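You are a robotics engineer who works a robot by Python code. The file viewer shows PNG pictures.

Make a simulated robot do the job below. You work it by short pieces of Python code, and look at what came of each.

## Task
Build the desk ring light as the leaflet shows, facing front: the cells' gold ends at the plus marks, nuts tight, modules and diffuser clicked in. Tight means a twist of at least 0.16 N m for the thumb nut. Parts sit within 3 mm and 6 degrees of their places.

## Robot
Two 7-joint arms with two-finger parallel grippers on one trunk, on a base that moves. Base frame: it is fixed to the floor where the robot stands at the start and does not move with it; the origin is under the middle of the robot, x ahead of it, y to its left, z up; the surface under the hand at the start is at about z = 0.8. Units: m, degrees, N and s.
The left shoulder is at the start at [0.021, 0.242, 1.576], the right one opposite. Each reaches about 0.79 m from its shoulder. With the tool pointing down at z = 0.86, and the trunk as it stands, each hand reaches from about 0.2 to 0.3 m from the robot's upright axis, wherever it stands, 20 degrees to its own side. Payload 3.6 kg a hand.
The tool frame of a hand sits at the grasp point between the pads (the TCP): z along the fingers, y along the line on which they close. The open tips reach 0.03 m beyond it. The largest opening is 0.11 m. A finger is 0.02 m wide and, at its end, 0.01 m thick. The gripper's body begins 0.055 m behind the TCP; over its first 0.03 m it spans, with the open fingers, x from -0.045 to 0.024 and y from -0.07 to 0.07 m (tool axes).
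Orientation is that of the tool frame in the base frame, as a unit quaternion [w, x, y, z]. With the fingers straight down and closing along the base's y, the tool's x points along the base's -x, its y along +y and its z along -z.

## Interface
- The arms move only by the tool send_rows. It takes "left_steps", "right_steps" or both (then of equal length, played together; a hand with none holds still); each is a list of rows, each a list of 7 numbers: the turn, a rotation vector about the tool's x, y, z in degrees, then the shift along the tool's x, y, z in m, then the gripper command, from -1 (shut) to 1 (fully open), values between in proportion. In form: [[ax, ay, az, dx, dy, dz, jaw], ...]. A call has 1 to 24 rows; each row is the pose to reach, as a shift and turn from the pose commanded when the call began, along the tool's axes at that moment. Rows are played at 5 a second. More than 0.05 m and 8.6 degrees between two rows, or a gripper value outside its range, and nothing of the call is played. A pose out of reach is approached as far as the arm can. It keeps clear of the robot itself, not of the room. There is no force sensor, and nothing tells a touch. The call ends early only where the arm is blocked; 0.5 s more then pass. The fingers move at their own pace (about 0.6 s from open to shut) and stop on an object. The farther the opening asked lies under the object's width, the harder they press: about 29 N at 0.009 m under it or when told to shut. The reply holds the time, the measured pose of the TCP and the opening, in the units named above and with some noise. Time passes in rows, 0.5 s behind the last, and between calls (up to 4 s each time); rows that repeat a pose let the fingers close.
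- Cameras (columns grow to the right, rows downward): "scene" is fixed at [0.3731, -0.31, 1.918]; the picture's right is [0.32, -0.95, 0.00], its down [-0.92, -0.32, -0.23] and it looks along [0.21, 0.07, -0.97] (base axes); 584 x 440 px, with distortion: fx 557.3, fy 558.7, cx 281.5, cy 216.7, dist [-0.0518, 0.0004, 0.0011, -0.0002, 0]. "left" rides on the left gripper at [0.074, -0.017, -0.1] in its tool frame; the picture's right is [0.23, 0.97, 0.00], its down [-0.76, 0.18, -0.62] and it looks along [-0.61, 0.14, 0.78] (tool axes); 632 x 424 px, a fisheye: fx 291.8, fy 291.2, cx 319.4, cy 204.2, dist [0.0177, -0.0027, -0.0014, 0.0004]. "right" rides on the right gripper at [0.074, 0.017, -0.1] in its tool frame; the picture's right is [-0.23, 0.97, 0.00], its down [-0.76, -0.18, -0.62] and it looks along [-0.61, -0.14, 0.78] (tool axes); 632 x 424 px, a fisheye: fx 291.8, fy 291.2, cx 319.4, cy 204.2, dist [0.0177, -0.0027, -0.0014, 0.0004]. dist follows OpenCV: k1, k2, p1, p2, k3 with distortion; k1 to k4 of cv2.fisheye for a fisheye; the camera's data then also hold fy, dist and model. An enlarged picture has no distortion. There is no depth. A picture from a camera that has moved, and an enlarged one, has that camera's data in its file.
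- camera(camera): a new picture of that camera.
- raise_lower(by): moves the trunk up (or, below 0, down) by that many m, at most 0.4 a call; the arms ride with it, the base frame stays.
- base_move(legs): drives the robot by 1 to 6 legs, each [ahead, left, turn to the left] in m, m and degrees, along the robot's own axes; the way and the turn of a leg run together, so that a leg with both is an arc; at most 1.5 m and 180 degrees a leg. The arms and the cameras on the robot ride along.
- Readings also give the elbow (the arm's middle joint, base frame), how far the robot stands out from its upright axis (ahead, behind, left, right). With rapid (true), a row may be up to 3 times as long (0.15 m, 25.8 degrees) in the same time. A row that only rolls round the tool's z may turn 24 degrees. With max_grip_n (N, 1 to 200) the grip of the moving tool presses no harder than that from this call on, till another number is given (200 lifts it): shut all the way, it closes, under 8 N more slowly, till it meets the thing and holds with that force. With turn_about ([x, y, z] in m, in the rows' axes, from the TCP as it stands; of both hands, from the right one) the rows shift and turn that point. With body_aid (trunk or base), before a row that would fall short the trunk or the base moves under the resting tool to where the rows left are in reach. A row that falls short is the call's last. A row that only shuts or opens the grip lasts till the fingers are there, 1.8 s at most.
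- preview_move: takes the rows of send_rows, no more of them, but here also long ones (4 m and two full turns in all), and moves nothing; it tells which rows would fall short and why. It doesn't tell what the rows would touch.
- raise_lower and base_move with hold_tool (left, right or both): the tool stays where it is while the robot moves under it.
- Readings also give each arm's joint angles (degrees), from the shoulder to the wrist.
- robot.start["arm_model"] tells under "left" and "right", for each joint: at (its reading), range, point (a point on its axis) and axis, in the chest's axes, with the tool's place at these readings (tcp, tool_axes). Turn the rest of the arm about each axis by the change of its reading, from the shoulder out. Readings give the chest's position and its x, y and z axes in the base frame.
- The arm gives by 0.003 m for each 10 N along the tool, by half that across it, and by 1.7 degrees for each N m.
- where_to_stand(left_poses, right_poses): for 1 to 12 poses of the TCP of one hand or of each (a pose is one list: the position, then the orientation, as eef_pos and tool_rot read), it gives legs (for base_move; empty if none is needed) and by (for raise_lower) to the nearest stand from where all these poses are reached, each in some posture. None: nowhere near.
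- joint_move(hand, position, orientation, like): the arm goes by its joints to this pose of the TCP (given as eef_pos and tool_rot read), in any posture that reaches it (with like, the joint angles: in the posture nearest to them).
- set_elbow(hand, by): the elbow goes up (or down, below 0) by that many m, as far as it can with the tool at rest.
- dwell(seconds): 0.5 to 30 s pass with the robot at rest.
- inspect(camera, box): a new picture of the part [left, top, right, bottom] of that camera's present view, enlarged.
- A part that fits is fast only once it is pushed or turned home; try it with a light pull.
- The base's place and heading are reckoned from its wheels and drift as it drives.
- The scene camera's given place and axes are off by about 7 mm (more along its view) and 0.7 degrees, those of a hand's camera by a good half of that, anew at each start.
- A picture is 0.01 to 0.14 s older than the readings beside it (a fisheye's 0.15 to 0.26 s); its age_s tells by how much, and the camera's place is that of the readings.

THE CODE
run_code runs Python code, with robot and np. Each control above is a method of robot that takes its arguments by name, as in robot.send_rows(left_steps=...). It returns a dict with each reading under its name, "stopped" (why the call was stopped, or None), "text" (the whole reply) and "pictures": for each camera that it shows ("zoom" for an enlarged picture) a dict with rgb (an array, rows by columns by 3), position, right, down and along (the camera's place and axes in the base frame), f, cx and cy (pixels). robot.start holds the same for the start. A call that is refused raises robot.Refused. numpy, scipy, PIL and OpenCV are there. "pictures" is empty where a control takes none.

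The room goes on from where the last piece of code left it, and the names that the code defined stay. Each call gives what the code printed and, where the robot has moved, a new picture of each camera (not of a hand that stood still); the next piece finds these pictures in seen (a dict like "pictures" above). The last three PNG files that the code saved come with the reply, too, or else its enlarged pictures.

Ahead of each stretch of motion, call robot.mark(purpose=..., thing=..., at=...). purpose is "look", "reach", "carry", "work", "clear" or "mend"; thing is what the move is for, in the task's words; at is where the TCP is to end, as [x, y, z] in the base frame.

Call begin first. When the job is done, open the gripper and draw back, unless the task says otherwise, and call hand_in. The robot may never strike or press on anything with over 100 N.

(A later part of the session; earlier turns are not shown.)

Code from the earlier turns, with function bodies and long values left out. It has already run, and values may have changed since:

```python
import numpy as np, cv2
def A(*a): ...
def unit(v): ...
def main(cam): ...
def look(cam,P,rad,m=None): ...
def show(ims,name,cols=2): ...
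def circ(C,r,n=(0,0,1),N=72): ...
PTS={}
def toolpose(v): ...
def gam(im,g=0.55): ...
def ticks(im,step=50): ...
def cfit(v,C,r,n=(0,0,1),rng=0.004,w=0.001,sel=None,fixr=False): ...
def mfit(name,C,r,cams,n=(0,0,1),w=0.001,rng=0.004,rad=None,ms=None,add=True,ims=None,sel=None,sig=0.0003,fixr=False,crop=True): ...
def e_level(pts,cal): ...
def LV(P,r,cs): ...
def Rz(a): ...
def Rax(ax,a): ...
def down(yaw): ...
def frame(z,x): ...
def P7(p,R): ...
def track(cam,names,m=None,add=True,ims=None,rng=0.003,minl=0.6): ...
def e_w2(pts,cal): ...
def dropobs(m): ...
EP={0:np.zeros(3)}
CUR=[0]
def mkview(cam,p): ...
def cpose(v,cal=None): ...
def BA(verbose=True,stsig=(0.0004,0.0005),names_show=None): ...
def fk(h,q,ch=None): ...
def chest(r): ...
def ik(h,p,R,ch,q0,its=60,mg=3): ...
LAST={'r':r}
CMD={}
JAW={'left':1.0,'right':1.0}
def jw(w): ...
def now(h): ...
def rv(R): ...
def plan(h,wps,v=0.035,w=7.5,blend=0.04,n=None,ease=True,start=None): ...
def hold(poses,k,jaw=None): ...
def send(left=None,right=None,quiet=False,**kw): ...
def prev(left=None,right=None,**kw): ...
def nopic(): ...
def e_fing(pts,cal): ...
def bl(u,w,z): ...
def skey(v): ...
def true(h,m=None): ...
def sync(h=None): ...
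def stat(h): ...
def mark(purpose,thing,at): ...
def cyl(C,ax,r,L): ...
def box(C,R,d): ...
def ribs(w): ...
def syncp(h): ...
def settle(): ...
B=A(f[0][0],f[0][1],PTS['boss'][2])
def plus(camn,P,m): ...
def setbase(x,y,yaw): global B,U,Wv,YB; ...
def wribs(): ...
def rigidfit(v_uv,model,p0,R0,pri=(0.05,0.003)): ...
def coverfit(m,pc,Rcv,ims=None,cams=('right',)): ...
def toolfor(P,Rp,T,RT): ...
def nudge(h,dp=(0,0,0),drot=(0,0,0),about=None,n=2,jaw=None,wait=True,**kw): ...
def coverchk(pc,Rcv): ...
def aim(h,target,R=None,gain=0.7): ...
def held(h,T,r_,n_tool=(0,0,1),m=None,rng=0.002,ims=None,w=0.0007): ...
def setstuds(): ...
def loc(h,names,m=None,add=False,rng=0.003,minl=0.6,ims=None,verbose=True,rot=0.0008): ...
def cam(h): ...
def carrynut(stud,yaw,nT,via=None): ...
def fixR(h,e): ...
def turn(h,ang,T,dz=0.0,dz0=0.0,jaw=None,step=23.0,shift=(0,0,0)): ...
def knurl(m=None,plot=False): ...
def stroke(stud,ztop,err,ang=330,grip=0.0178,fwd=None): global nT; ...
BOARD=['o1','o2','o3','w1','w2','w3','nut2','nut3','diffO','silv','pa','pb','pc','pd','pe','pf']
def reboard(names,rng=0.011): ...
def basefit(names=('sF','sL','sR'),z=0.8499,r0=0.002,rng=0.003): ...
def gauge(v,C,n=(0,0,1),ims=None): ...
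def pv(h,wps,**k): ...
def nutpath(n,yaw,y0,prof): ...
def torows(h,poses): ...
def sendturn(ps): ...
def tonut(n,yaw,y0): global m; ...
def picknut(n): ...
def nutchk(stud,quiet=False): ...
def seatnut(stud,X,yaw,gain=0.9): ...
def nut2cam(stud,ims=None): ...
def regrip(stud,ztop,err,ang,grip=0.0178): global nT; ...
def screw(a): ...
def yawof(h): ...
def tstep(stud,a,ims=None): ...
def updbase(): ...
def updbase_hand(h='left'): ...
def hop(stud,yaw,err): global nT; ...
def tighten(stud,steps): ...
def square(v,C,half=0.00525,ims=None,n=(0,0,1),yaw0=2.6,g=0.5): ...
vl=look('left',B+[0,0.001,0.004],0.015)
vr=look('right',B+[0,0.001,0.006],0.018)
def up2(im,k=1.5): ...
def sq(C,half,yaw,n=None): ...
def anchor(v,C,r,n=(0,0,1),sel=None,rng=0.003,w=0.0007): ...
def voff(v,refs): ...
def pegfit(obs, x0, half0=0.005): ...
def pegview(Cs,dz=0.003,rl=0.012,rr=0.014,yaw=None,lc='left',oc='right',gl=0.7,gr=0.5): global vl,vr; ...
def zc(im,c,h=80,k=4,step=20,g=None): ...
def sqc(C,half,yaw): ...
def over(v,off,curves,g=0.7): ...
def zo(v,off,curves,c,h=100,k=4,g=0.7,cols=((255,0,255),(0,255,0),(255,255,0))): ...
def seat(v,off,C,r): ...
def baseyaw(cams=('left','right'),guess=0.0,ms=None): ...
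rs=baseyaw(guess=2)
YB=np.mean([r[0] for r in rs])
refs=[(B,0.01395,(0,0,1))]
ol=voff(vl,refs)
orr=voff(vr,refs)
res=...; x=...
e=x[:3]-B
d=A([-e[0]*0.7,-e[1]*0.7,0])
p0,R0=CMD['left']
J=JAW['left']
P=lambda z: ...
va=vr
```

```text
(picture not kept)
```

```python
p0,R0=CMD['left']; J=JAW['left']
P=lambda z,j=J:(A([p0[0]-0.0003,p0[1],z]),R0,j)
mark('work','black post',[0.5165,-0.1735,0.9535])
send([P(0.954),P(0.952),P(0.9545)],quiet=True)
mark('clear','black post',[0.5165,-0.1735,1.01])
send([P(0.9545,jw(0.032)),P(0.9545,jw(0.045))],quiet=True)
S=PTS['silv'].copy()
ps=plan('left',[(A([p0[0],p0[1],1.0]),None,None),(A([p0[0]+0.02,p0[1]+0.02,1.02]),None,None),(A([S[0]-0.02,S[1]-0.02,0.985]),down(2.6),None),(A([S[0],S[1],0.955]),down(2.6),None),(A([S[0],S[1],0.915]),down(2.6),None,0.6)],blend=0.02)
for p in ps[:5]: print(np.round(p[0],4))
mark('reach','silver post',[S[0],S[1],0.9004])
send(ps); settle()
ml=main('left'); v=look('left',S,0.014,ml); ims=[]
print(cfit(v,S,0.0085,rng=0.004,w=0.0006)); o=cfit(v,S,0.0085,rng=0.004,w=0.0006); print(square(v,o[0],ims=ims,yaw0=2.3,g=0.7)); print(toolpose(ml)[0])
print(held('left',toolpose(ml)[1].T@(o[0]-toolpose(ml)[0]),0.0085))
show(ims+[v['rgb']],'z'); nopic()
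```

```text
[ 0.5169 -0.1737  0.9654]
[ 0.5184 -0.1723  0.9945]
[ 0.5335 -0.157   1.0151]
[ 0.5531 -0.133   1.0164]
[ 0.573  -0.1073  1.0119]
left t 317.6 at [0.7116 0.0664 0.9135] err [ 0.3  0.4 -1.5] [-0.24  0.01 -0.16] open 0.045 q [115.5, 43.8, -99.6, 81.9, 131.9, -107.2, 74.1] elb [0.4654, 0.2215, 1.108]
(array([0.7115, 0.0661, 0.9064]), np.float64(0.008360686740181839), np.float64(0.925), 0.03388199999266839)
square [0.7115 0.0661 0.9064] yaw 2.31 half 5.13
(array([0.7115, 0.0661, 0.9064]), np.float64(2.311460008364253))
[0.7115 0.0664 0.9135]
held: in plane [ 0.03 -0.22  7.07] r 8.37 inl 0.90 by radius [-1.1  -0.03  8.73]
(array([ 0.    , -0.0002,  0.0071]), array([-0.0011, -0.    ,  0.0087]))
at 318 s; pictures: scene, left, z.png, x.png
```

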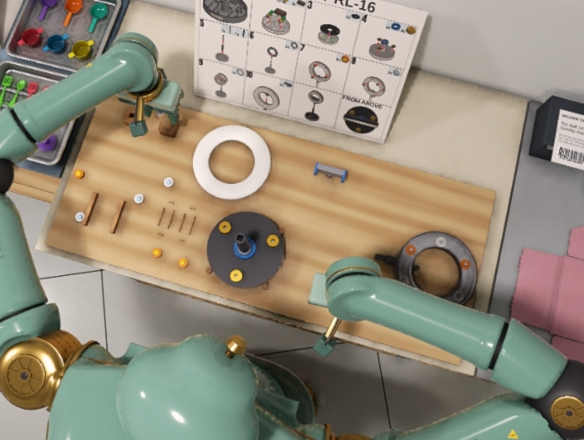

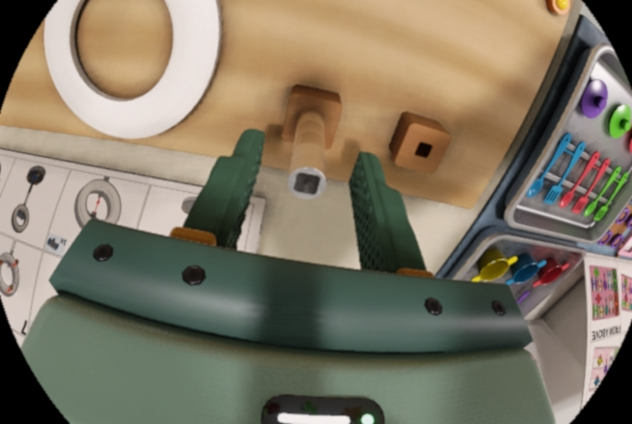

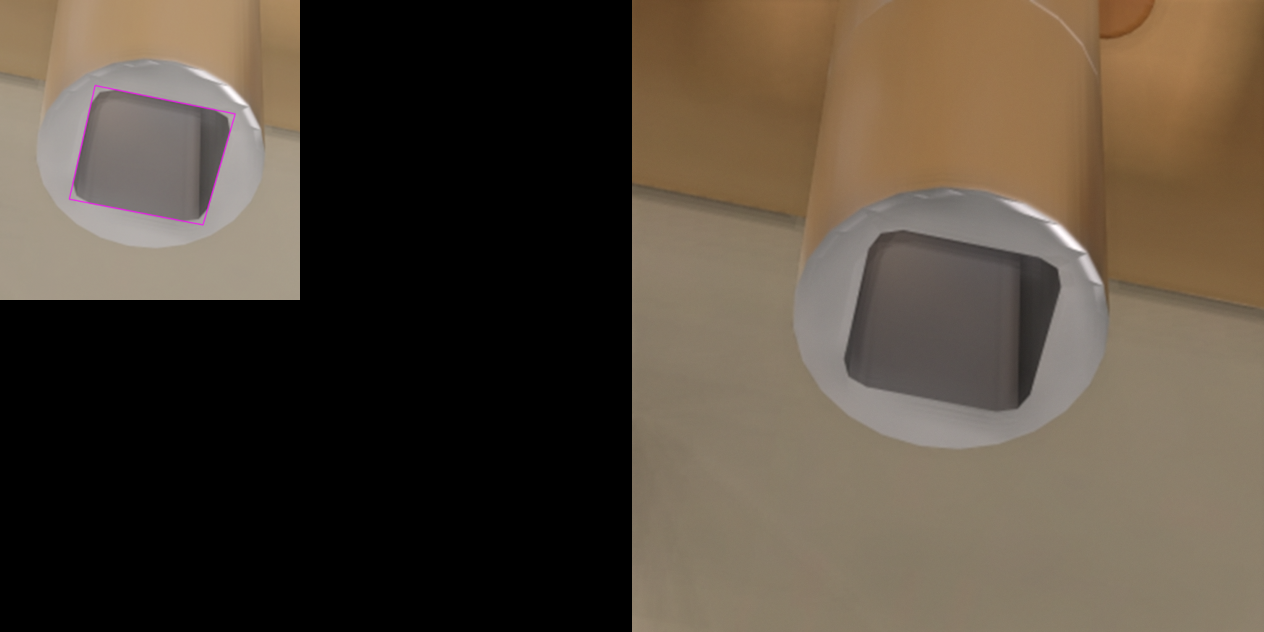

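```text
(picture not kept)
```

```python
K=A([B[0],B[1],0.9594]); ims=[]
try:
    print(mfit('blktop',K,0.0105,['scene','right'],add=False,ims=ims))
except Exception as e: print(e)
p0,R0=CMD['left']
mark('reach','silver post',[0.7115,0.0661,0.9004])
q=p0+[0,-0.0001,-0.0131]
send([(p0+[0,0,-0.007],R0,jw(0.036)),(q,R0,jw(0.028)),(q,R0,jw(0.008)),(q,R0,jw(0.008))]); settle()
print(held('left',A([0,0,-0.006]),0.0085,ims=ims))
show(ims,'z',3); nopic()
```

```text
blktop   [ 0.5161 -0.1727  0.9585] r [ 9.86 10.35] err [0.29, 0.29] inl [0.72, 0.57]
(array([ 0.5161, -0.1727,  0.9585]), 0.010108599819966983)
left t 320.0 at [0.7113 0.0656 0.9011] err [ 0.1 -0.3 -0.8] [-0.21 -0.05 -0.22] open 0.0162 q [113.9, 44.0, -99.5, 82.1, 130.1, -105.6, 73.4] elb [0.4656, 0.2209, 1.1007]
held: in plane [ 0.41 -0.24 -6.  ] r 8.32 inl 0.65 by radius [-1.08  0.01 -4.08]
(array([ 0.0004, -0.0002, -0.006 ]), array([-0.0011,  0.    , -0.0041]))
at 321 s; pictures: scene, left, z.png, x.png
```

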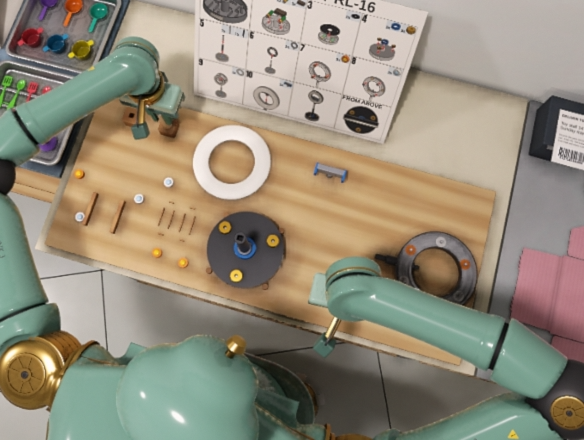

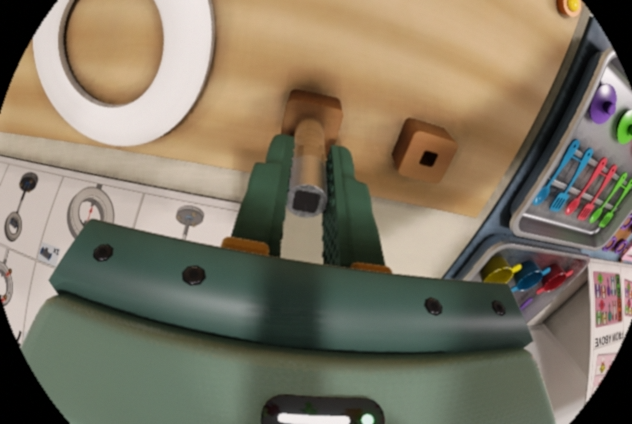

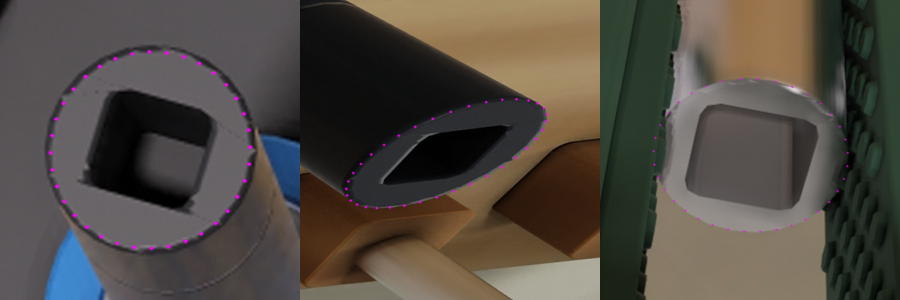

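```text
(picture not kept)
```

```python
p0,R0=CMD['left']
K=A([0.5160,-0.1735,0.9594]); T=A([0.5160,-0.1745,1.055])
ps=plan('left',[(p0+[0,0,0.032],None,None,0.5),(p0+[0,0,0.06],None,None),(A([0.66,0.0,1.04]),down(2.9),None),(A([0.545,-0.14,1.068]),down(2.9),None),(T,down(2.9),None,0.5)],blend=0.02)
for p in ps: print(np.round(p[0],4))
r=robot.preview_move(left_steps=torows('left',ps)); print(r['text'][:300])
if 'every row is in reach' in r['text']:
    mark('carry','silver post',T); send(ps); settle(); pegview(K,0.01,0.016,0.02,gl=0.5,gr=0.45)
```

```text
[0.7113 0.0659 0.9075]
[0.7113 0.0659 0.9227]
[0.7113 0.0659 0.945 ]
[0.7039 0.0565 0.9731]
[0.689  0.0372 0.9959]
[0.674  0.018  1.0186]
[ 0.658  -0.0023  1.0382]
[ 0.6378 -0.027   1.0454]
[ 0.6169 -0.0525  1.0505]
[ 0.596  -0.078   1.0556]
[ 0.575  -0.1034  1.0607]
[ 0.5542 -0.1287  1.0657]
[ 0.5392 -0.1469  1.0654]
[ 0.5289 -0.1592  1.0608]
[ 0.5194 -0.1704  1.0565]
[ 0.516  -0.1745  1.055 ]
every row is in reach
left t 324.1 at [ 0.5146 -0.1729  1.0536] err [-1.4  1.6 -1.4] [-0.21 -0.21  0.02] open 0.0162 q [143.2, 21.5, -97.9, 109.7, 157.1, -102.5, 119.2] elb [0.4581, 0.1123, 1.2507]
at 325 s; pictures: scene, left, z.png, x.png
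```

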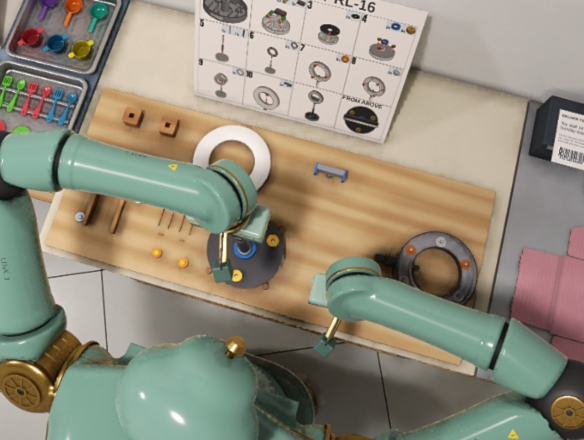

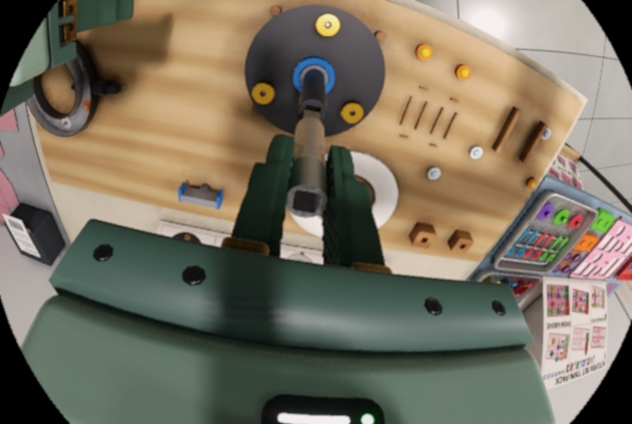

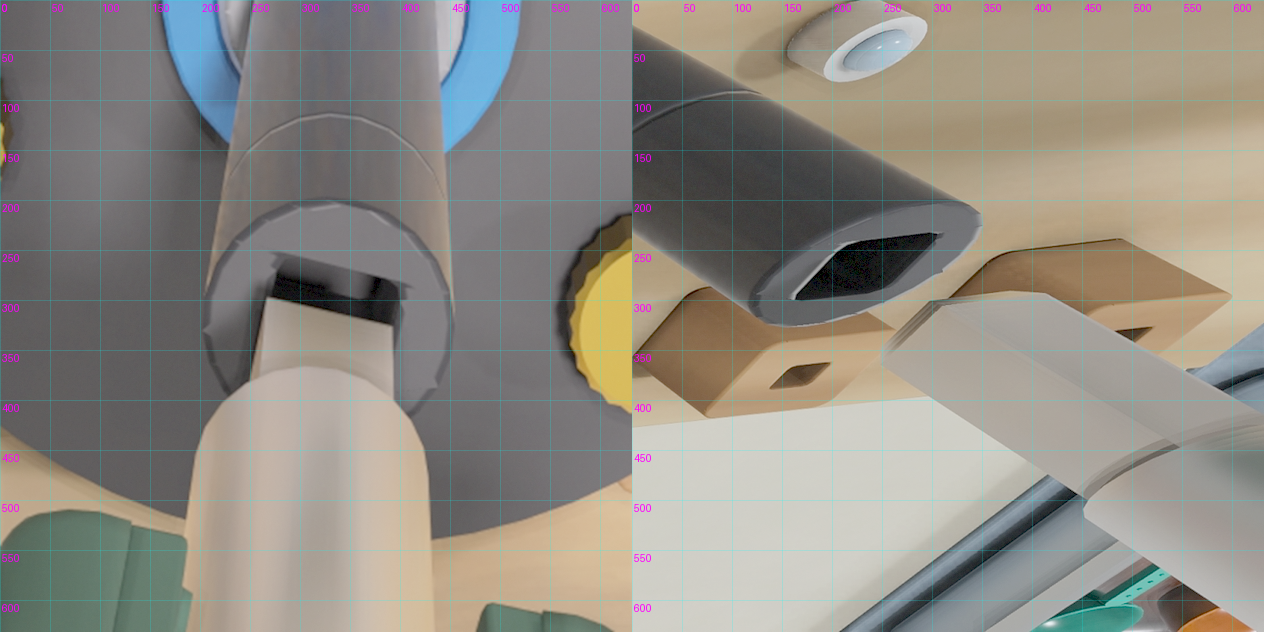

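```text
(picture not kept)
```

```python
def voff2(v,C,r,rng=0.004):
    o=cfit(v,A(C),r,rng=rng,w=0.0006,fixr=True); print('  inl %.2f'%o[2]); return o[0]-A(C)
ol=voff2(vl,K,0.0104); orr=voff2(vr,K,0.0104); print(ol*1e3,orr*1e3)
x,res=pegfit([(vl,ol,(-1,-1),(267,297)),(vl,ol,(-1,1),(393,326)),(vr,orr,(-1,-1),(298,302)),(vr,orr,(-1,1),(410,291)),(vr,orr,(1,-1),(249,356))],list(K+[0,0,0.01])+[YB])
e=x[:3]-K; print(e*1e3,x[3],x[4]*1e3,res)
cv=[sqc(K,0.0052,YB),sqc(x[:3],0.005,x[3]),circ(K,0.0104)]
show([zo(vl,ol,cv,(330,310),140,2,0.5),zo(vr,orr,cv,(270,290),160,2,0.45)],'z'); nopic()
```

```text
inl 0.43
  inl 0.59
[1.5714 1.1242 0.    ] [-1.5399 -1.4686  0.    ]
[-0.0912 -0.4106 10.126 ] 5.299184628041341 4.84656690049444 [ 3.4  1.4 -1.  -4.2  4.5  1.7 -2.7 -1.9 -3.5  5.2]
at 325 s; pictures: z.png, x.png
```

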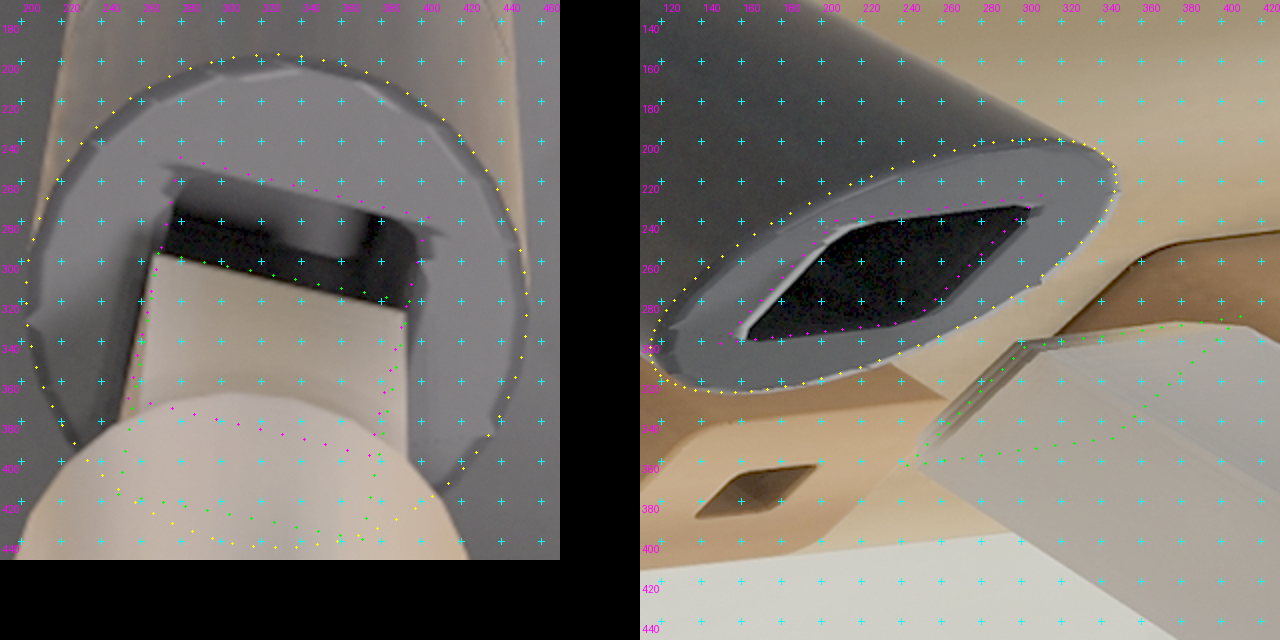

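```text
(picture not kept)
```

```python
mark('carry','silver post',[0.516,-0.1735,1.0465])
nudge('left',(0.0,0.0003,-0.0075)); settle(); stat('left'); pegview(K,0.003,0.016,0.02,gl=0.5,gr=0.45)
ol=voff2(vl,K,0.0104); orr=voff2(vr,K,0.0104); print(ol*1e3,orr*1e3)
show([zc(vl['rgb'],(330,310),110,3,g=0.5),zc(vr['rgb'],(290,300),150,2,g=0.45)],'z'); nopic()
```

```text
left t 326.5 at [ 0.5162 -0.1738  1.0467] err [ 0.2  0.4 -0.8] [-0.24 -0.14  0.12] open 0.0162 q [142.3, 21.5, -98.2, 110.5, 155.7, -101.5, 119.3] elb [0.4664, 0.1111, 1.2491]
  inl 0.55
  inl 0.55
[ 1.2348 -0.0608  0.    ] [-1.7537 -1.5364  0.    ]
at 327 s; pictures: scene, left, z.png, x.png
```

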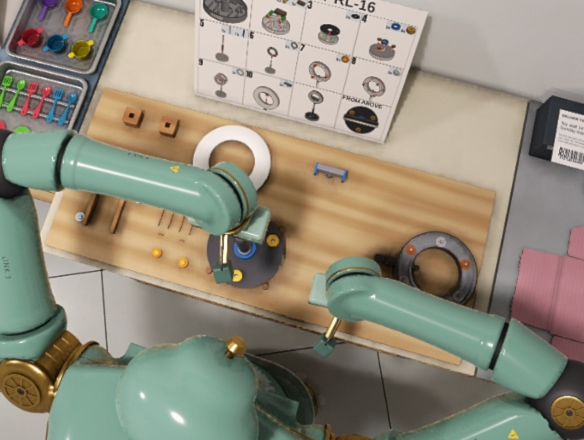

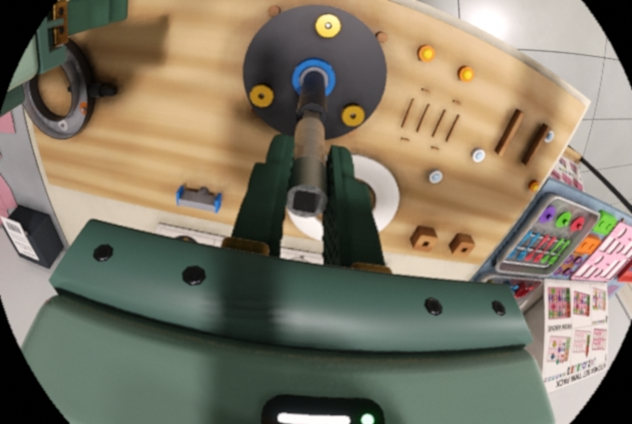

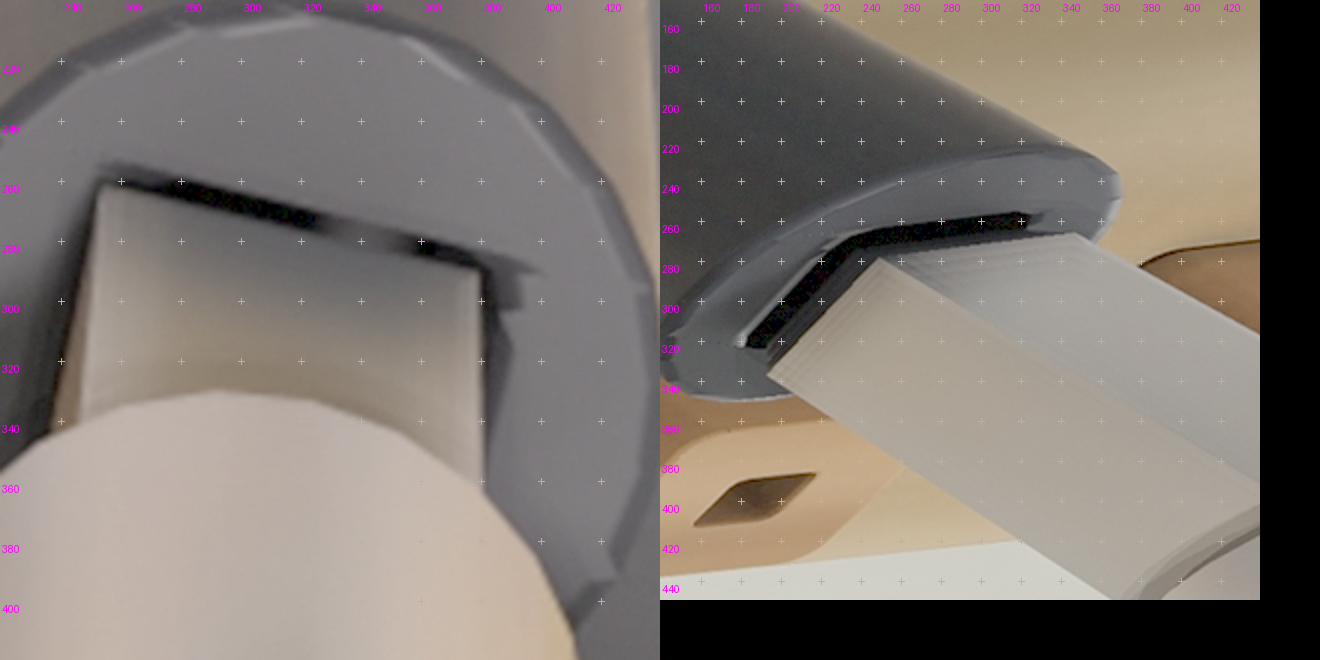

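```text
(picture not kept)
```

```python
x,res=pegfit([(vl,ol,(-1,-1),(252,260)),(vl,ol,(-1,1),(379,289)),(vr,orr,(-1,-1),(247,277)),(vr,orr,(-1,1),(349,265)),(vr,orr,(1,-1),(192,337))],list(K+[0,0,0.003])+[YB])
e=x[:3]-K; print(e*1e3,x[3],x[4]*1e3,res)
assert np.abs(e[:2]).max()<0.0015
p0,R0=CMD['left']; J=JAW['left']; d=A([-e[0]*0.7,-e[1]*0.7,0])
mark('work','silver post',[0.516,-0.1735,1.024])
send([(p0+d+[0,0,-z],R0,J) for z in (0.001,0.003,0.006)])
```

```text
[-0.3674 -0.8353  2.6975] 3.549648169608993 4.997216157451466 [ 0.5  0.4 -0.5 -0.3  0.7  0.4  0.1 -0.7 -0.8  0.2]
left t 327.4 at [ 0.5157 -0.1732  1.0403] err [-0.5  0.4 -1.2] [-0.05 -0.07  0.08] open 0.0162 q [141.6, 21.6, -98.4, 111.1, 154.5, -100.8, 119.3] elb [0.4682, 0.1127, 1.2439]
at 327 s; pictures: scene, left
```

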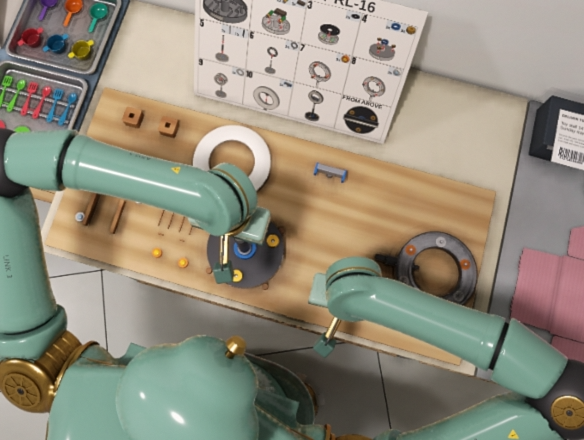

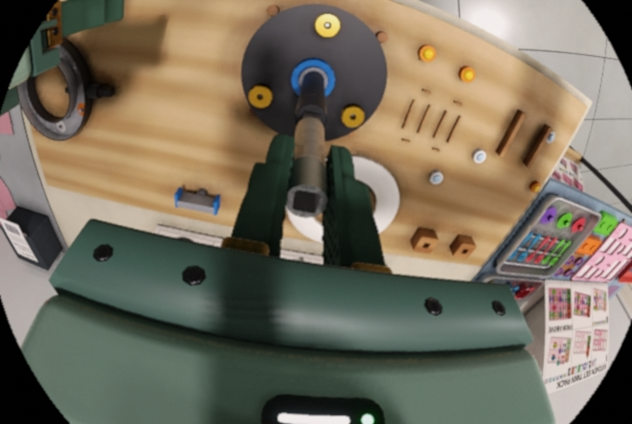

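```python
p0,R0=CMD['left']; J=JAW['left']
P=lambda z,j=J:(A([p0[0],p0[1],z]),R0,j)
send([P(z) for z in (1.036,1.030,1.024,1.020,1.017,1.017)])
settle(); pegview(K,0,0.016,0.02); va=vr
send([P(z) for z in (1.022,1.0255,1.0275)]); settle(); pegview(K,0,0.016,0.02)
show([ticks(gam(va['rgb'],0.5)),ticks(gam(vr['rgb'],0.5))],'z'); nopic()
```

```text
left t 328.7 at [ 0.5156 -0.1737  1.0241] err [-0.6 -0.1  7.1] [-0.3  -0.3   0.08] open 0.0163 q [139.6, 21.7, -99.2, 112.7, 151.0, -98.6, 119.6] elb [0.475, 0.1109, 1.2376]
left t 330.1 at [ 0.5167 -0.1721  1.0258] err [ 0.5  1.5 -1.7] [-0.21 -0.12  0.04] open 0.0162 q [140.2, 21.8, -99.1, 112.5, 151.9, -99.0, 119.5] elb [0.4708, 0.1141, 1.2373]
at 331 s; pictures: scene, left, z.png, x.png
```

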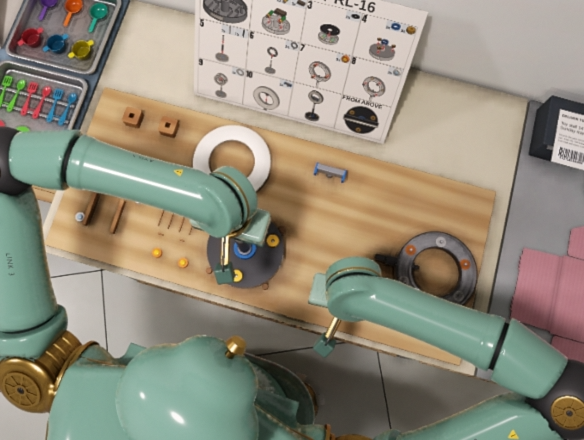

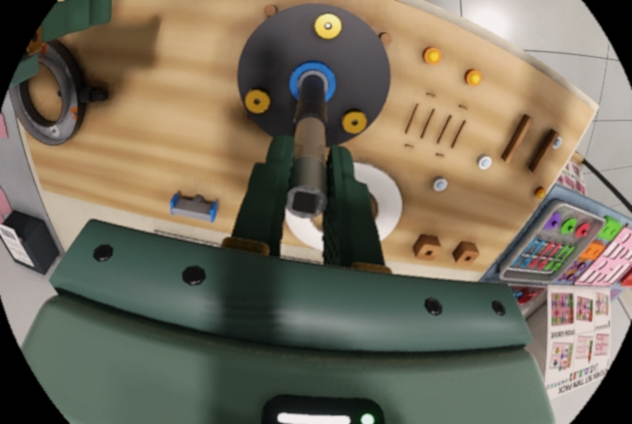

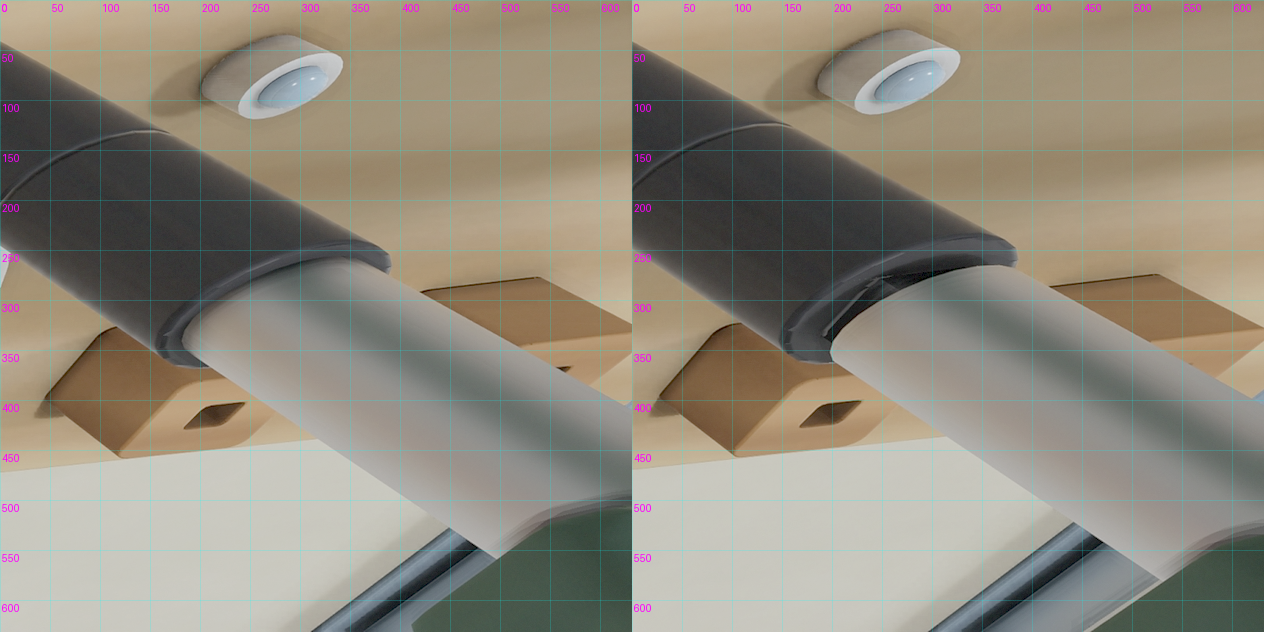

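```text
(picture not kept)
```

```python
mark('work','silver post',[0.516,-0.1735,1.024])
send([P(1.0245),P(1.0225),P(1.0248)])
r=LAST['r']; ch=chest(r); print(ch)
q=r['left_joint angles']; print(fk('left',q,ch))
print(ik('left',CMD['left'][0],CMD['left'][1],ch,q))
am=robot.start['arm_model']
for h in ('left','right'):
    print(h); 
    for k,v in am[h].items(): print('  ',k,v)
```

```text
left t 331.5 at [ 0.5165 -0.1737  1.0234] err [ 0.3 -0.1 -1.4] [-0.15 -0.11 -0.01] open 0.0162 q [139.9, 21.6, -99.3, 112.4, 151.4, -98.8, 119.4] elb [0.4738, 0.112, 1.237]
(array([ 0.2034, -0.2155,  1.0766]), array([[ 0.9642,  0.0034,  0.2652],
       [-0.0032,  1.    , -0.001 ],
       [-0.2652,  0.0001,  0.9642]]))
(array([ 0.5183, -0.1718,  1.0249]), array([[-0.9987, -0.0511,  0.0034],
       [-0.0512,  0.9987, -0.0017],
       [-0.0033, -0.0019, -1.    ]]), array([[ 0.2228, -0.0416,  1.0717],
       [ 0.223 ,  0.0264,  1.0717],
       [ 0.2948,  0.0606,  1.121 ],
       [ 0.4736,  0.1137,  1.2383],
       [ 0.5047,  0.0222,  1.241 ],
       [ 0.5177, -0.1714,  1.2149],
       [ 0.5178, -0.1716,  1.1599]]), array([[-0.0033, -1.    ,  0.0001],
       [-0.567 ,  0.0019,  0.8237],
       [-0.7672, -0.3655, -0.5271],
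       [ 0.511 ,  0.1486, -0.8466],
       [-0.0662,  0.9888,  0.1335],
       [-0.7769,  0.3867,  0.4969],
       [-0.0034,  0.0017,  1.    ]]))
(array([139.9781,  21.2267, -99.2576, 112.4026, 151.6583, -98.7148, 119.6222]), np.float64(1.4077449014394928e-05), array([[ 0.2228, -0.0416,  1.0717],
       [ 0.223 ,  0.0264,  1.0717],
       [ 0.2949,  0.0601,  1.1213],
       [ 0.4738,  0.1117,  1.239 ],
       [ 0.5044,  0.0201,  1.2415],
       [ 0.5163, -0.1736,  1.2148],
       [ 0.5163, -0.1736,  1.1598]]))
left
   at [27.97, -9.94, -36.33, 74.39, 55.09, -128.42, 84.54]
   range [[-66.0, 170.0], [-23.0, 147.0], [-147.0, 147.0], [2.0, 144.0], [-164.0, 164.0], [-164.0, 164.0], [-172.0, 172.0]]
   point [[0.0194, 0.174, 0.0002], [0.0194, 0.242, 0.0002], [0.0627, 0.2258, -0.0812], [0.183, 0.1711, -0.2575], [0.2611, 0.1147, -0.2656], [0.4106, -0.0044, -0.223], [0.4107, -0.0045, -0.278]]
   axis [[0.0, -1.0, 0.0002], [0.883, 0.0001, 0.4693], [-0.4622, 0.1729, 0.8697], [-0.5885, -0.7935, -0.1551], [-0.7633, 0.6085, -0.2172], [-0.8628, -0.0822, 0.4988], [-0.0016, 0.0003, 1.0]]
   slides [False, False, False, False, False, False, False]
   tcp [0.4109, -0.0045, -0.413]
   tool_axes [[-1.0, 0.0001, -0.0016], [0.0001, 1.0, -0.0003], [0.0016, -0.0003, -1.0]]
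right
   at [41.96, 52.73, -63.66, 81.58, 89.55, -86.33, 51.24]
   range [[-66.0, 170.0], [-23.0, 147.0], [-147.0, 147.0], [2.0, 144.0], [-164.0, 164.0], [-164.0, 164.0], [-172.0, 172.0]]
   point [[0.0194, -0.1734, 0.0003], [0.0194, -0.2414, 0.0003], [0.0573, -0.3159, -0.0418], [0.1693, -0.4739, -0.1469], [0.2566, -0.4604, -0.1862], [0.4245, -0.3781, -0.2444], [0.4246, -0.3782, -0.2994]]
   axis [[0.0, -1.0, 0.0002], [-0.7434, -0.0001, -0.6689], [0.405, -0.7959, -0.45], [0.4301, -0.2685, 0.862], [0.8575, 0.4202, -0.2969], [0.6764, -0.5422, -0.4984], [0.0018, -0.0009, -1.0]]
   slides [False, False, False, False, False, False, False]
   tcp [0.4249, -0.3783, -0.4344]
   tool_axes [[-1.0, -0.0006, -0.0018], [-0.0006, 1.0, -0.0009], [0.0018, -0.0009, -1.0]]
at 332 s; pictures: scene
```

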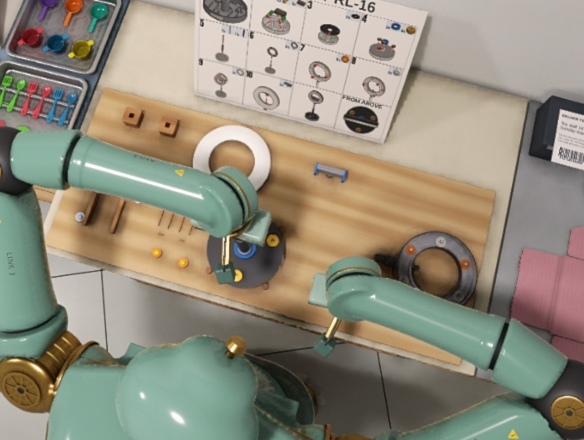

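```python
from scipy.spatial.transform import Rotation as Rot
YB=2.6; U=Rz(YB)@A([1.,0,0]); Wv=Rz(YB)@A([0,1.,0]); Z=A([0,0,1.])
CR=A([0.516,-0.1735,1.1294])
def lp(u,w,z): return CR+U*u+Wv*w+Z*z
def Hz(cw,cz):
    x=unit(Wv*cw+Z*cz); return np.column_stack([x,np.cross(U,x),U])
cz_=[1.078,1.335,1.43]; po=np.polyfit(cz_,[0.096,0.019,0.008],2); pp=np.polyfit(cz_,[15.2,2.8,1],2)
def chm(xb,yb,z):
    return (A([xb+np.polyval(po,z),yb,z]),Rot.from_euler('y',np.polyval(pp,z),degrees=True).as_matrix())
RNG=A(am['left']['range'])
def best(h,p,R,ch,seeds):
    b=None
    for q0 in seeds:
        q,err,pts=ik(h,p,R,ch,list(q0),its=50,mg=3)
        if err<5e-4:
            m=np.minimum(q-RNG[:,0],RNG[:,1]-q).min()
            if b is None or m>b[0]: b=(m,q,pts)
    return b
PEG={'oBL':(0.032,-0.0554),'oTL':(0.032,0.0554),'oR':(-0.064,0),'wBR':(-0.032,-0.0554),'wTR':(-0.032,0.0554),'wL':(0.064,0)}
CAMD={'oBL':(0.5,-0.866),'oTL':(-0.5,-0.866),'oR':(1,0),'wBR':(-0.5,-0.866),'wTR':(0.5,-0.866),'wL':(1,0)}
ringc=np.mean([PTS[k] for k in ('pa','pb','pc','pd','pe','pf')],0)
LP={k:(lp(-0.025,*PEG[k]),Hz(*CAMD[k])) for k in PEG}
LP.update({k+'2':(lp(-0.025,*PEG[k]),Hz(-1,0)) for k in ('oR','wL')})
LP.update({k:(A([PTS[k][0],PTS[k][1],0.846]),down(0)) for k in ('o2','o3','w2')})
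LP['diff']=(A([0.679,-0.02,0.848]),down(2.6)); LP['diffin']=(lp(-0.045,0.064,0),Hz(0,-1))
RP={'head':(A([0.5967,-0.605,0.847]),down(3.3)),'headin':(lp(-0.023,0,0.064+0.03),Hz(-1,0)),'back':(lp(0.021,0,0.03),down(182.6)),'back0':(lp(0.021,0,0.03),down(2.6)),'backup':(lp(0.021,0,0.125),down(182.6)),'clamp':(A([0.722,-0.284,0.87]),down(2.6))}
rs=np.random.RandomState(0)
seeds=[[100,30,-80,100,120,-90,60],[60,40,-50,100,60,-60,0],[30,30,-30,110,30,-40,90],[30,30,-30,110,-60,60,-90],[120,50,-100,80,130,-110,-60],[40,60,-60,120,100,60,0],[20,40,-30,120,-100,-60,0]]
import time; t=time.time()
for xb,z in [(0.105,1.078),(0.03,1.1),(0.03,1.2),(-0.03,1.1),(0.08,1.22)]:
    ch=chm(xb,-0.216,z); print('stand',xb,z,np.round(ch[0],3))
    for h,D in (('left',LP),('right',RP)):
        s=''
        for k,(p,R) in D.items():
            b=best(h,p,R,ch,seeds); s+=' %s:%s'%(k,'--' if b is None else '%d'%b[0])
        print('  ',h,s)
    print(time.time()-t)
```

```text
stand 0.105 1.078 [ 0.201 -0.216  1.078]
   left  oBL:-- oTL:-- oR:3 wBR:-- wTR:3 wL:-- oR2:3 wL2:-- o2:32 o3:-- w2:31 diff:43 diffin:--
   right  head:37 headin:7 back:24 back0:22 backup:13 clamp:36
5.960482835769653
stand 0.03 1.1 [ 0.117 -0.216  1.1  ]
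   left  oBL:-- oTL:3 oR:17 wBR:11 wTR:13 wL:-- oR2:7 wL2:-- o2:47 o3:20 w2:46 diff:44 diffin:--
   right  head:46 headin:22 back:19 back0:5 backup:-- clamp:--
10.562766790390015
stand 0.03 1.2 [ 0.081 -0.216  1.2  ]
   left  oBL:11 oTL:5 oR:23 wBR:21 wTR:15 wL:-- oR2:20 wL2:-- o2:63 o3:35 w2:54 diff:15 diffin:--
   right  head:61 headin:21 back:21 back0:19 backup:14 clamp:--
14.372045516967773
stand -0.03 1.1 [ 0.057 -0.216  1.1  ]
   left  oBL:9 oTL:12 oR:24 wBR:19 wTR:22 wL:5 oR2:19 wL2:5 o2:46 o3:34 w2:45 diff:-- diffin:--
   right  head:47 headin:30 back:6 back0:5 backup:-- clamp:--
18.15533208847046
stand 0.08 1.22 [ 0.125 -0.216  1.22 ]
   left  oBL:7 oTL:-- oR:18 wBR:17 wTR:10 wL:-- oR2:18 wL2:-- o2:61 o3:28 w2:59 diff:42 diffin:--
   right  head:65 headin:15 back:25 back0:25 backup:22 clamp:--
22.54378890991211
at 332 s; pictures: none, as the robot has not moved
```

```python
def chm(xb,yb,z,hd=0):
    Rh=Rz(hd); return (A([xb,yb,z])+Rh@A([np.polyval(po,z),0,0]),Rh@Rot.from_euler('y',np.polyval(pp,z),degrees=True).as_matrix())
WS={}
def best2(h,k,p,R,ch):
    sd=WS.get((h,k)); b=best(h,p,R,ch,([sd] if sd is not None else [])+seeds[:3])
    if b is not None: WS[(h,k)]=b[1]
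    return b
t=time.time()
for xb in (0.04,0.10):
  for yb in (-0.15,-0.08):
    for z in (1.12,1.22,1.30):
        ch=chm(xb,yb,z); s='%.2f %.2f %.2f'%(xb,yb,z)
        for h,D,ks in (('left',LP,('oBL','oTL','wL','diffin','diff','o3')),('right',RP,('head','headin','back','backup','clamp'))):
            for k in ks:
                b=best2(h,k,*D[k],ch); s+=' %s:%s'%(k,'--' if b is None else '%d'%b[0])
        print(s)
print(time.time()-t)
```

```text
0.04 -0.15 1.12 oBL:11 oTL:3 wL:5 diffin:-- diff:37 o3:26 head:51 headin:9 back:-- backup:-- clamp:25
0.04 -0.15 1.22 oBL:22 oTL:15 wL:12 diffin:9 diff:-- o3:42 head:49 headin:9 back:19 backup:3 clamp:--
0.04 -0.15 1.30 oBL:34 oTL:22 wL:22 diffin:19 diff:-- o3:42 head:-- headin:14 back:33 backup:18 clamp:--
0.04 -0.08 1.12 oBL:10 oTL:4 wL:14 diffin:4 diff:26 o3:34 head:52 headin:-- back:-- backup:-- clamp:34
0.04 -0.08 1.22 oBL:20 oTL:16 wL:24 diffin:19 diff:-- o3:36 head:26 headin:-- back:17 backup:-- clamp:--
0.04 -0.08 1.30 oBL:23 oTL:10 wL:29 diffin:26 diff:-- o3:32 head:-- headin:5 back:31 backup:16 clamp:--
0.10 -0.15 1.12 oBL:5 oTL:-- wL:-- diffin:-- diff:47 o3:14 head:52 headin:3 back:-- backup:-- clamp:42
0.10 -0.15 1.22 oBL:15 oTL:8 wL:4 diffin:3 diff:38 o3:29 head:66 headin:-- back:16 backup:-- clamp:29
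0.10 -0.15 1.30 oBL:27 oTL:14 wL:14 diffin:13 diff:-- o3:45 head:50 headin:6 back:30 backup:15 clamp:--
0.10 -0.08 1.12 oBL:6 oTL:-- wL:6 diffin:3 diff:36 o3:23 head:52 headin:-- back:-- backup:-- clamp:45
0.10 -0.08 1.22 oBL:18 oTL:3 wL:17 diffin:16 diff:26 o3:37 head:58 headin:-- back:14 backup:-- clamp:39
0.10 -0.08 1.30 oBL:23 oTL:9 wL:26 diffin:24 diff:-- o3:34 head:28 headin:-- back:29 backup:13 clamp:--
13.550349950790405
at 332 s; pictures: none, as the robot has not moved
```

```python
LP['diff']=(A([0.618,-0.087,0.848]),down(-87.4)); LP['diffin']=(lp(-0.045,0,-0.064),Hz(1,0))
LP['diffB']=(A([0.618,-0.087,0.848]),down(92.6)); LP['diffinB']=(lp(-0.045,0,-0.064),Hz(-1,0))
LP['wLr']=(lp(-0.06,*PEG['wL']),Hz(1,0)); LP['oTLr']=(lp(-0.06,*PEG['oTL']),Hz(*CAMD['oTL']))
LP['w2']=(A([0.6005,0.025,0.846]),down(0))
t=time.time()
for xb,yb,z in [(0.04,-0.216,1.27),(0.04,-0.18,1.27),(0.01,-0.216,1.24),(0.01,-0.18,1.24),(0.06,-0.18,1.29),(0.03,-0.19,1.30),(0.02,-0.19,1.26),(0.06,-0.216,1.31)]:
        ch=chm(xb,yb,z); s='%.2f %.3f %.2f'%(xb,yb,z)
        for h,D,ks in (('left',LP,('oBL','oTLr','wLr','diffin','diff','diffinB','diffB','o2','w2')),('right',RP,('head','headin','back','backup'))):
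            for k in ks:
                b=best2(h,k,*D[k],ch); s+=' %s:%s'%(k,'--' if b is None else '%d'%b[0])
        print(s)
print(time.time()-t)
for k,v in WS.items(): print(k,np.round(v))
```

```text
0.04 -0.216 1.27 oBL:20 oTLr:4 wLr:4 diffin:23 diff:30 diffinB:3 diffB:23 o2:55 w2:49 head:44 headin:23 back:22 backup:15
0.04 -0.180 1.27 oBL:25 oTLr:9 wLr:9 diffin:28 diff:23 diffinB:3 diffB:23 o2:60 w2:45 head:36 headin:17 back:28 backup:13
0.01 -0.216 1.24 oBL:20 oTLr:6 wLr:5 diffin:22 diff:26 diffinB:11 diffB:25 o2:52 w2:46 head:38 headin:26 back:18 backup:12
0.01 -0.180 1.24 oBL:24 oTLr:11 wLr:9 diffin:28 diff:9 diffinB:9 diffB:9 o2:57 w2:42 head:28 headin:20 back:25 backup:10
0.06 -0.180 1.29 oBL:25 oTLr:9 wLr:9 diffin:29 diff:25 diffinB:3 diffB:21 o2:62 w2:46 head:40 headin:15 back:30 backup:16
0.03 -0.190 1.30 oBL:30 oTLr:12 wLr:13 diffin:33 diff:-- diffinB:3 diffB:-- o2:45 w2:34 head:-- headin:22 back:25 backup:20
0.02 -0.190 1.26 oBL:25 oTLr:10 wLr:9 diffin:28 diff:9 diffinB:12 diffB:9 o2:54 w2:43 head:28 headin:21 back:24 backup:14
0.06 -0.216 1.31 oBL:24 oTLr:6 wLr:8 diffin:27 diff:27 diffinB:3 diffB:27 o2:51 w2:47 head:38 headin:23 back:23 backup:20
6.437771558761597
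('left', 'oBL') [ 15.  19. -60. 119. -39. -83.  66.]
('left', 'oTL') [  55.   -4.  -89.  116.   20. -152.  163.]
('left', 'wL') [  46.    5.  -90.  117.    0. -137.   34.]
('left', 'diff') [ 64.   4. -85.  32.  94. -79. -35.]
('left', 'o3') [  69.   12. -110.   91.   86.  -79.  111.]
('right', 'head') [ 64.  34. -89.  41. 105. -73.  24.]
('right', 'headin') [  54.    3.  -78.  120.    6. -126.   18.]
('right', 'clamp') [ 81.  17. -91.  42. 110. -90.  51.]
('left', 'diffin') [  35.   20.  -85.  116.  -20. -112.   29.]
('right', 'back') [  94.    1.  -83.   72.  129. -119.  -71.]
('right', 'backup') [ 104.   -1.  -79.   65.  143. -131.  -66.]
('left', 'oTLr') [  2.   0. -47. 138. -38. -74.  86.]
('left', 'wLr') [  32.   31.  -77.  135.  -18. -112.   19.]
('left', 'diffinB') [ -5.   1. -45. 116. -62. -57. 169.]
('left', 'diffB') [ 68.   4. -99.  32. 106. -74. 144.]
('left', 'o2') [ 52.  43. -67.  54.  93. -80.  31.]
('left', 'w2') [ 66.  24. -94.  51. 100. -74.  51.]
at 332 s; pictures: none, as the robot has not moved
```

```python
print(EP,CUR); print(BOARD)
p0,R0=CMD['left']
mark('clear','silver post',[0.47,-0.02,1.02])
send([(p0,R0,jw(0.030)),(p0,R0,jw(0.040))],quiet=True)
ps=plan('left',[(p0+[0,0,0.045],None,None),(p0+[-0.005,0.03,0.06],None,None),(A([0.47,-0.03,1.03]),down(0),jw(0.034)),(A([0.46,-0.008,0.97]),down(0),jw(0.034))],blend=0.02)
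for p in ps[:5]: print(np.round(p[0],4))
send(ps)
```

```text
{0: array([-0.0029,  0.0005, -0.0019]), 1: array([0., 0., 0.])} [1]
['o1', 'o2', 'o3', 'w1', 'w2', 'w3', 'nut2', 'nut3', 'diffO', 'silv', 'pa', 'pb', 'pc', 'pd', 'pe', 'pf']
[ 0.5163 -0.1736  1.0356]
[ 0.5159 -0.1715  1.0641]
[ 0.5118 -0.1488  1.0807]
[ 0.5029 -0.1207  1.0738]
[ 0.4928 -0.0929  1.0603]
left t 335.1 at [ 0.4585 -0.0083  0.969 ] err [-1.5 -0.3 -1. ] [ 0.08 -0.07 -0.24] open 0.0346 q [137.4, 57.6, -102.8, 141.5, 144.5, -104.2, 113.9] elb [0.3878, 0.2735, 1.1677]
at 335 s; pictures: scene, left
```

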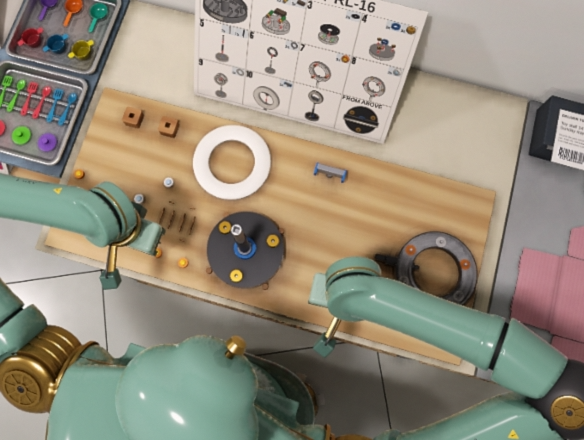

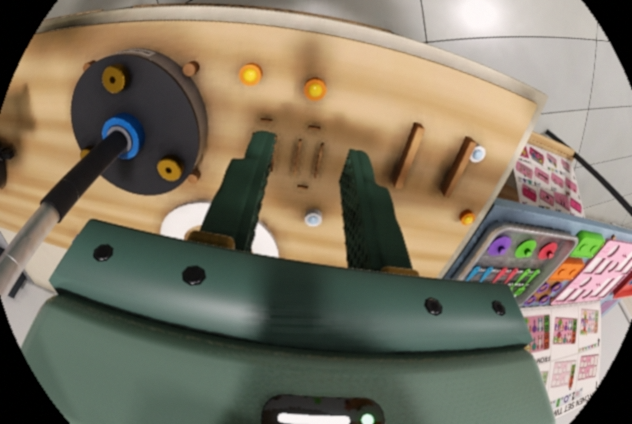

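```python
settle()
ims=[]
def setlamp(x,y,yaw):
    global B,YB,U,Wv
    setbase(x,y,yaw)
    PTS['boss']=A([x,y,0.8594]); PTS['cov']=A([x,y,0.8439]); PTS['col']=A([x+0.0004,y,0.8569])
    for n,a in (('nF',180),('nL',60),('nR',-60)): PTS[n]=A([x,y,0.8571])+Rz(yaw+a)@A([0.056,0,0])
setlamp(0.516,-0.1735,2.6)
print(baseyaw(('scene','left','right'),2.6))
for n in ('o1','o3','w2','w1','o2','w3'):
    try: 
        o=mfit(n,PTS[n],0.0095,['scene','left'],add=False,ims=None)
    except Exception as e: print(n,e)
ST=A([0.516,-0.1735,1.0294])
v=look('scene',ST,0.015); o=cfit(v,ST,0.0084,rng=0.004,w=0.0008); print(o); print(square(v,o[0],ims=ims,yaw0=2.6,g=0.7))
show(ims,'z'); nopic()
```

```text
scene [180, 60, -60] yaw 2.58 [ 0.5166 -0.1732]
left [180, 60] yaw 2.50 [ 0.5164 -0.1732]
right [180, -60] yaw 2.64 [ 0.516  -0.1738]
[(np.float64(2.5835743432735545), array([ 0.5166, -0.1732])), (np.float64(2.502588266810778), array([ 0.5164, -0.1732])), (np.float64(2.639752943853769), array([ 0.516 , -0.1738]))]
o1       [ 0.4573 -0.0061  0.8231] r [9.46 9.41] err [0.07, 0.07] inl [0.65, 0.93]
o3       [ 0.4549 -0.0626  0.8227] r [9.46 9.43] err [0.04, 0.04] inl [0.97, 0.96]
w2       [0.6004 0.0241 0.8225] r [9.47 9.46] err [0.23, 0.23] inl [0.95, 0.99]
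w1       [0.5486 0.0732 0.818 ] r [9.5 9.8] err [0.22, 0.22] inl [0.36, 0.31]
o2       [0.5595 0.2085 0.822 ] r [9.45 9.43] err [0.23, 0.23] inl [0.97, 0.97]
w3       [0.4779 0.1681 0.8222] r [9.41 8.68] err [0.02, 0.02] inl [0.29, 0.31]
(array([ 0.5165, -0.1728,  1.0294]), np.float64(0.008343446083784081), np.float64(0.6916666666666667), 0.05118325553555558)
square [ 0.5164 -0.1728  1.0294] yaw 2.97 half 5.22
(array([ 0.5164, -0.1728,  1.0294]), np.float64(2.9675783425145976))
at 336 s; pictures: scene, z.png, x.png
```

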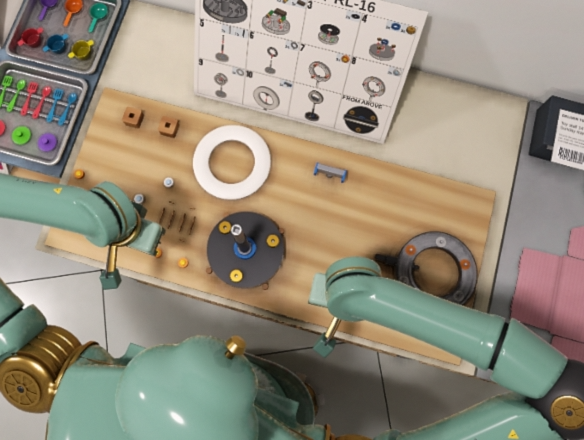

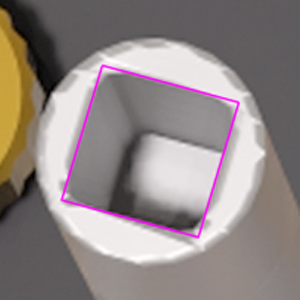

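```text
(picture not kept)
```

```python
PTS['o3']=A([0.4549,-0.0626,0.8223]); PTS['w2']=A([0.6004,0.0241,0.8223]); setlamp(0.5163,-0.1734,2.6)
mark('reach','ring head',list(CMD['right'][0]))
r=robot.base_move(legs=[[-0.07,0.025,0]],hold_tool='both'); print(r['text'][:900])
r=robot.raise_lower(by=0.2,hold_tool='both'); print(r['text'][:1200]); LAST['r']=r
```

```text
t: 338.0
left_eef_pos: [0.4602, -0.0091, 0.9692]
left_tool_rot: [0.0, 0.002, 1.0, 0.001]
left_opening: 0.0346
left_joint angles: [132.4, 48.3, -102.7, 126.2, 141.5, -104.0, 107.9]
left_elbow: [0.3592, 0.259, 1.1704]
right_eef_pos: [0.4709, -0.3717, 0.9594]
right_tool_rot: [0.0, -0.042, 0.999, 0.002]
right_opening: 0.0602
right_joint angles: [142.4, 43.8, -117.1, 123.8, 139.2, -90.9, 92.8]
right_elbow: [0.3499, -0.6308, 1.2073]
trunk travel left (down, up): [-0.189, 0.574]
robot x, y, heading: [0.0367, -0.1868, -0.1]
stands out: [0.488, 0.322, 0.523, 0.511]
chest position: [0.1325, -0.1911, 1.0765]
chest axes: [[0.9644, -0.0043, -0.2643], [0.0044, 1.0, -0.0002], [0.2643, -0.001, 0.9644]]
t: 341.7
left_eef_pos: [0.4599, -0.0082, 0.968]
left_tool_rot: [-0.001, 0.002, 1.0, 0.001]
left_opening: 0.0346
left_joint angles: [93.6, 41.5, -110.2, 109.8, 106.0, -83.8, 94.1]
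left_elbow: [0.3411, 0.2385, 1.2549]
right_eef_pos: [0.4715, -0.3735, 0.9593]
right_tool_rot: [-0.001, -0.042, 0.999, 0.002]
right_opening: 0.0602
right_joint angles: [103.0, 35.1, -124.5, 105.8, 108.2, -69.9, 82.9]
right_elbow: [0.3514, -0.594, 1.2928]
trunk travel left (down, up): [-0.389, 0.374]
robot x, y, heading: [0.0368, -0.1868, -0.1]
stands out: [0.488, 0.322, 0.498, 0.477]
chest position: [0.067, -0.1901, 1.2739]
chest axes: [[0.9967, -0.0044, -0.0813], [0.0044, 1.0, 0.0], [0.0813, -0.0003, 0.9967]]
at 342 s; pictures: scene
```

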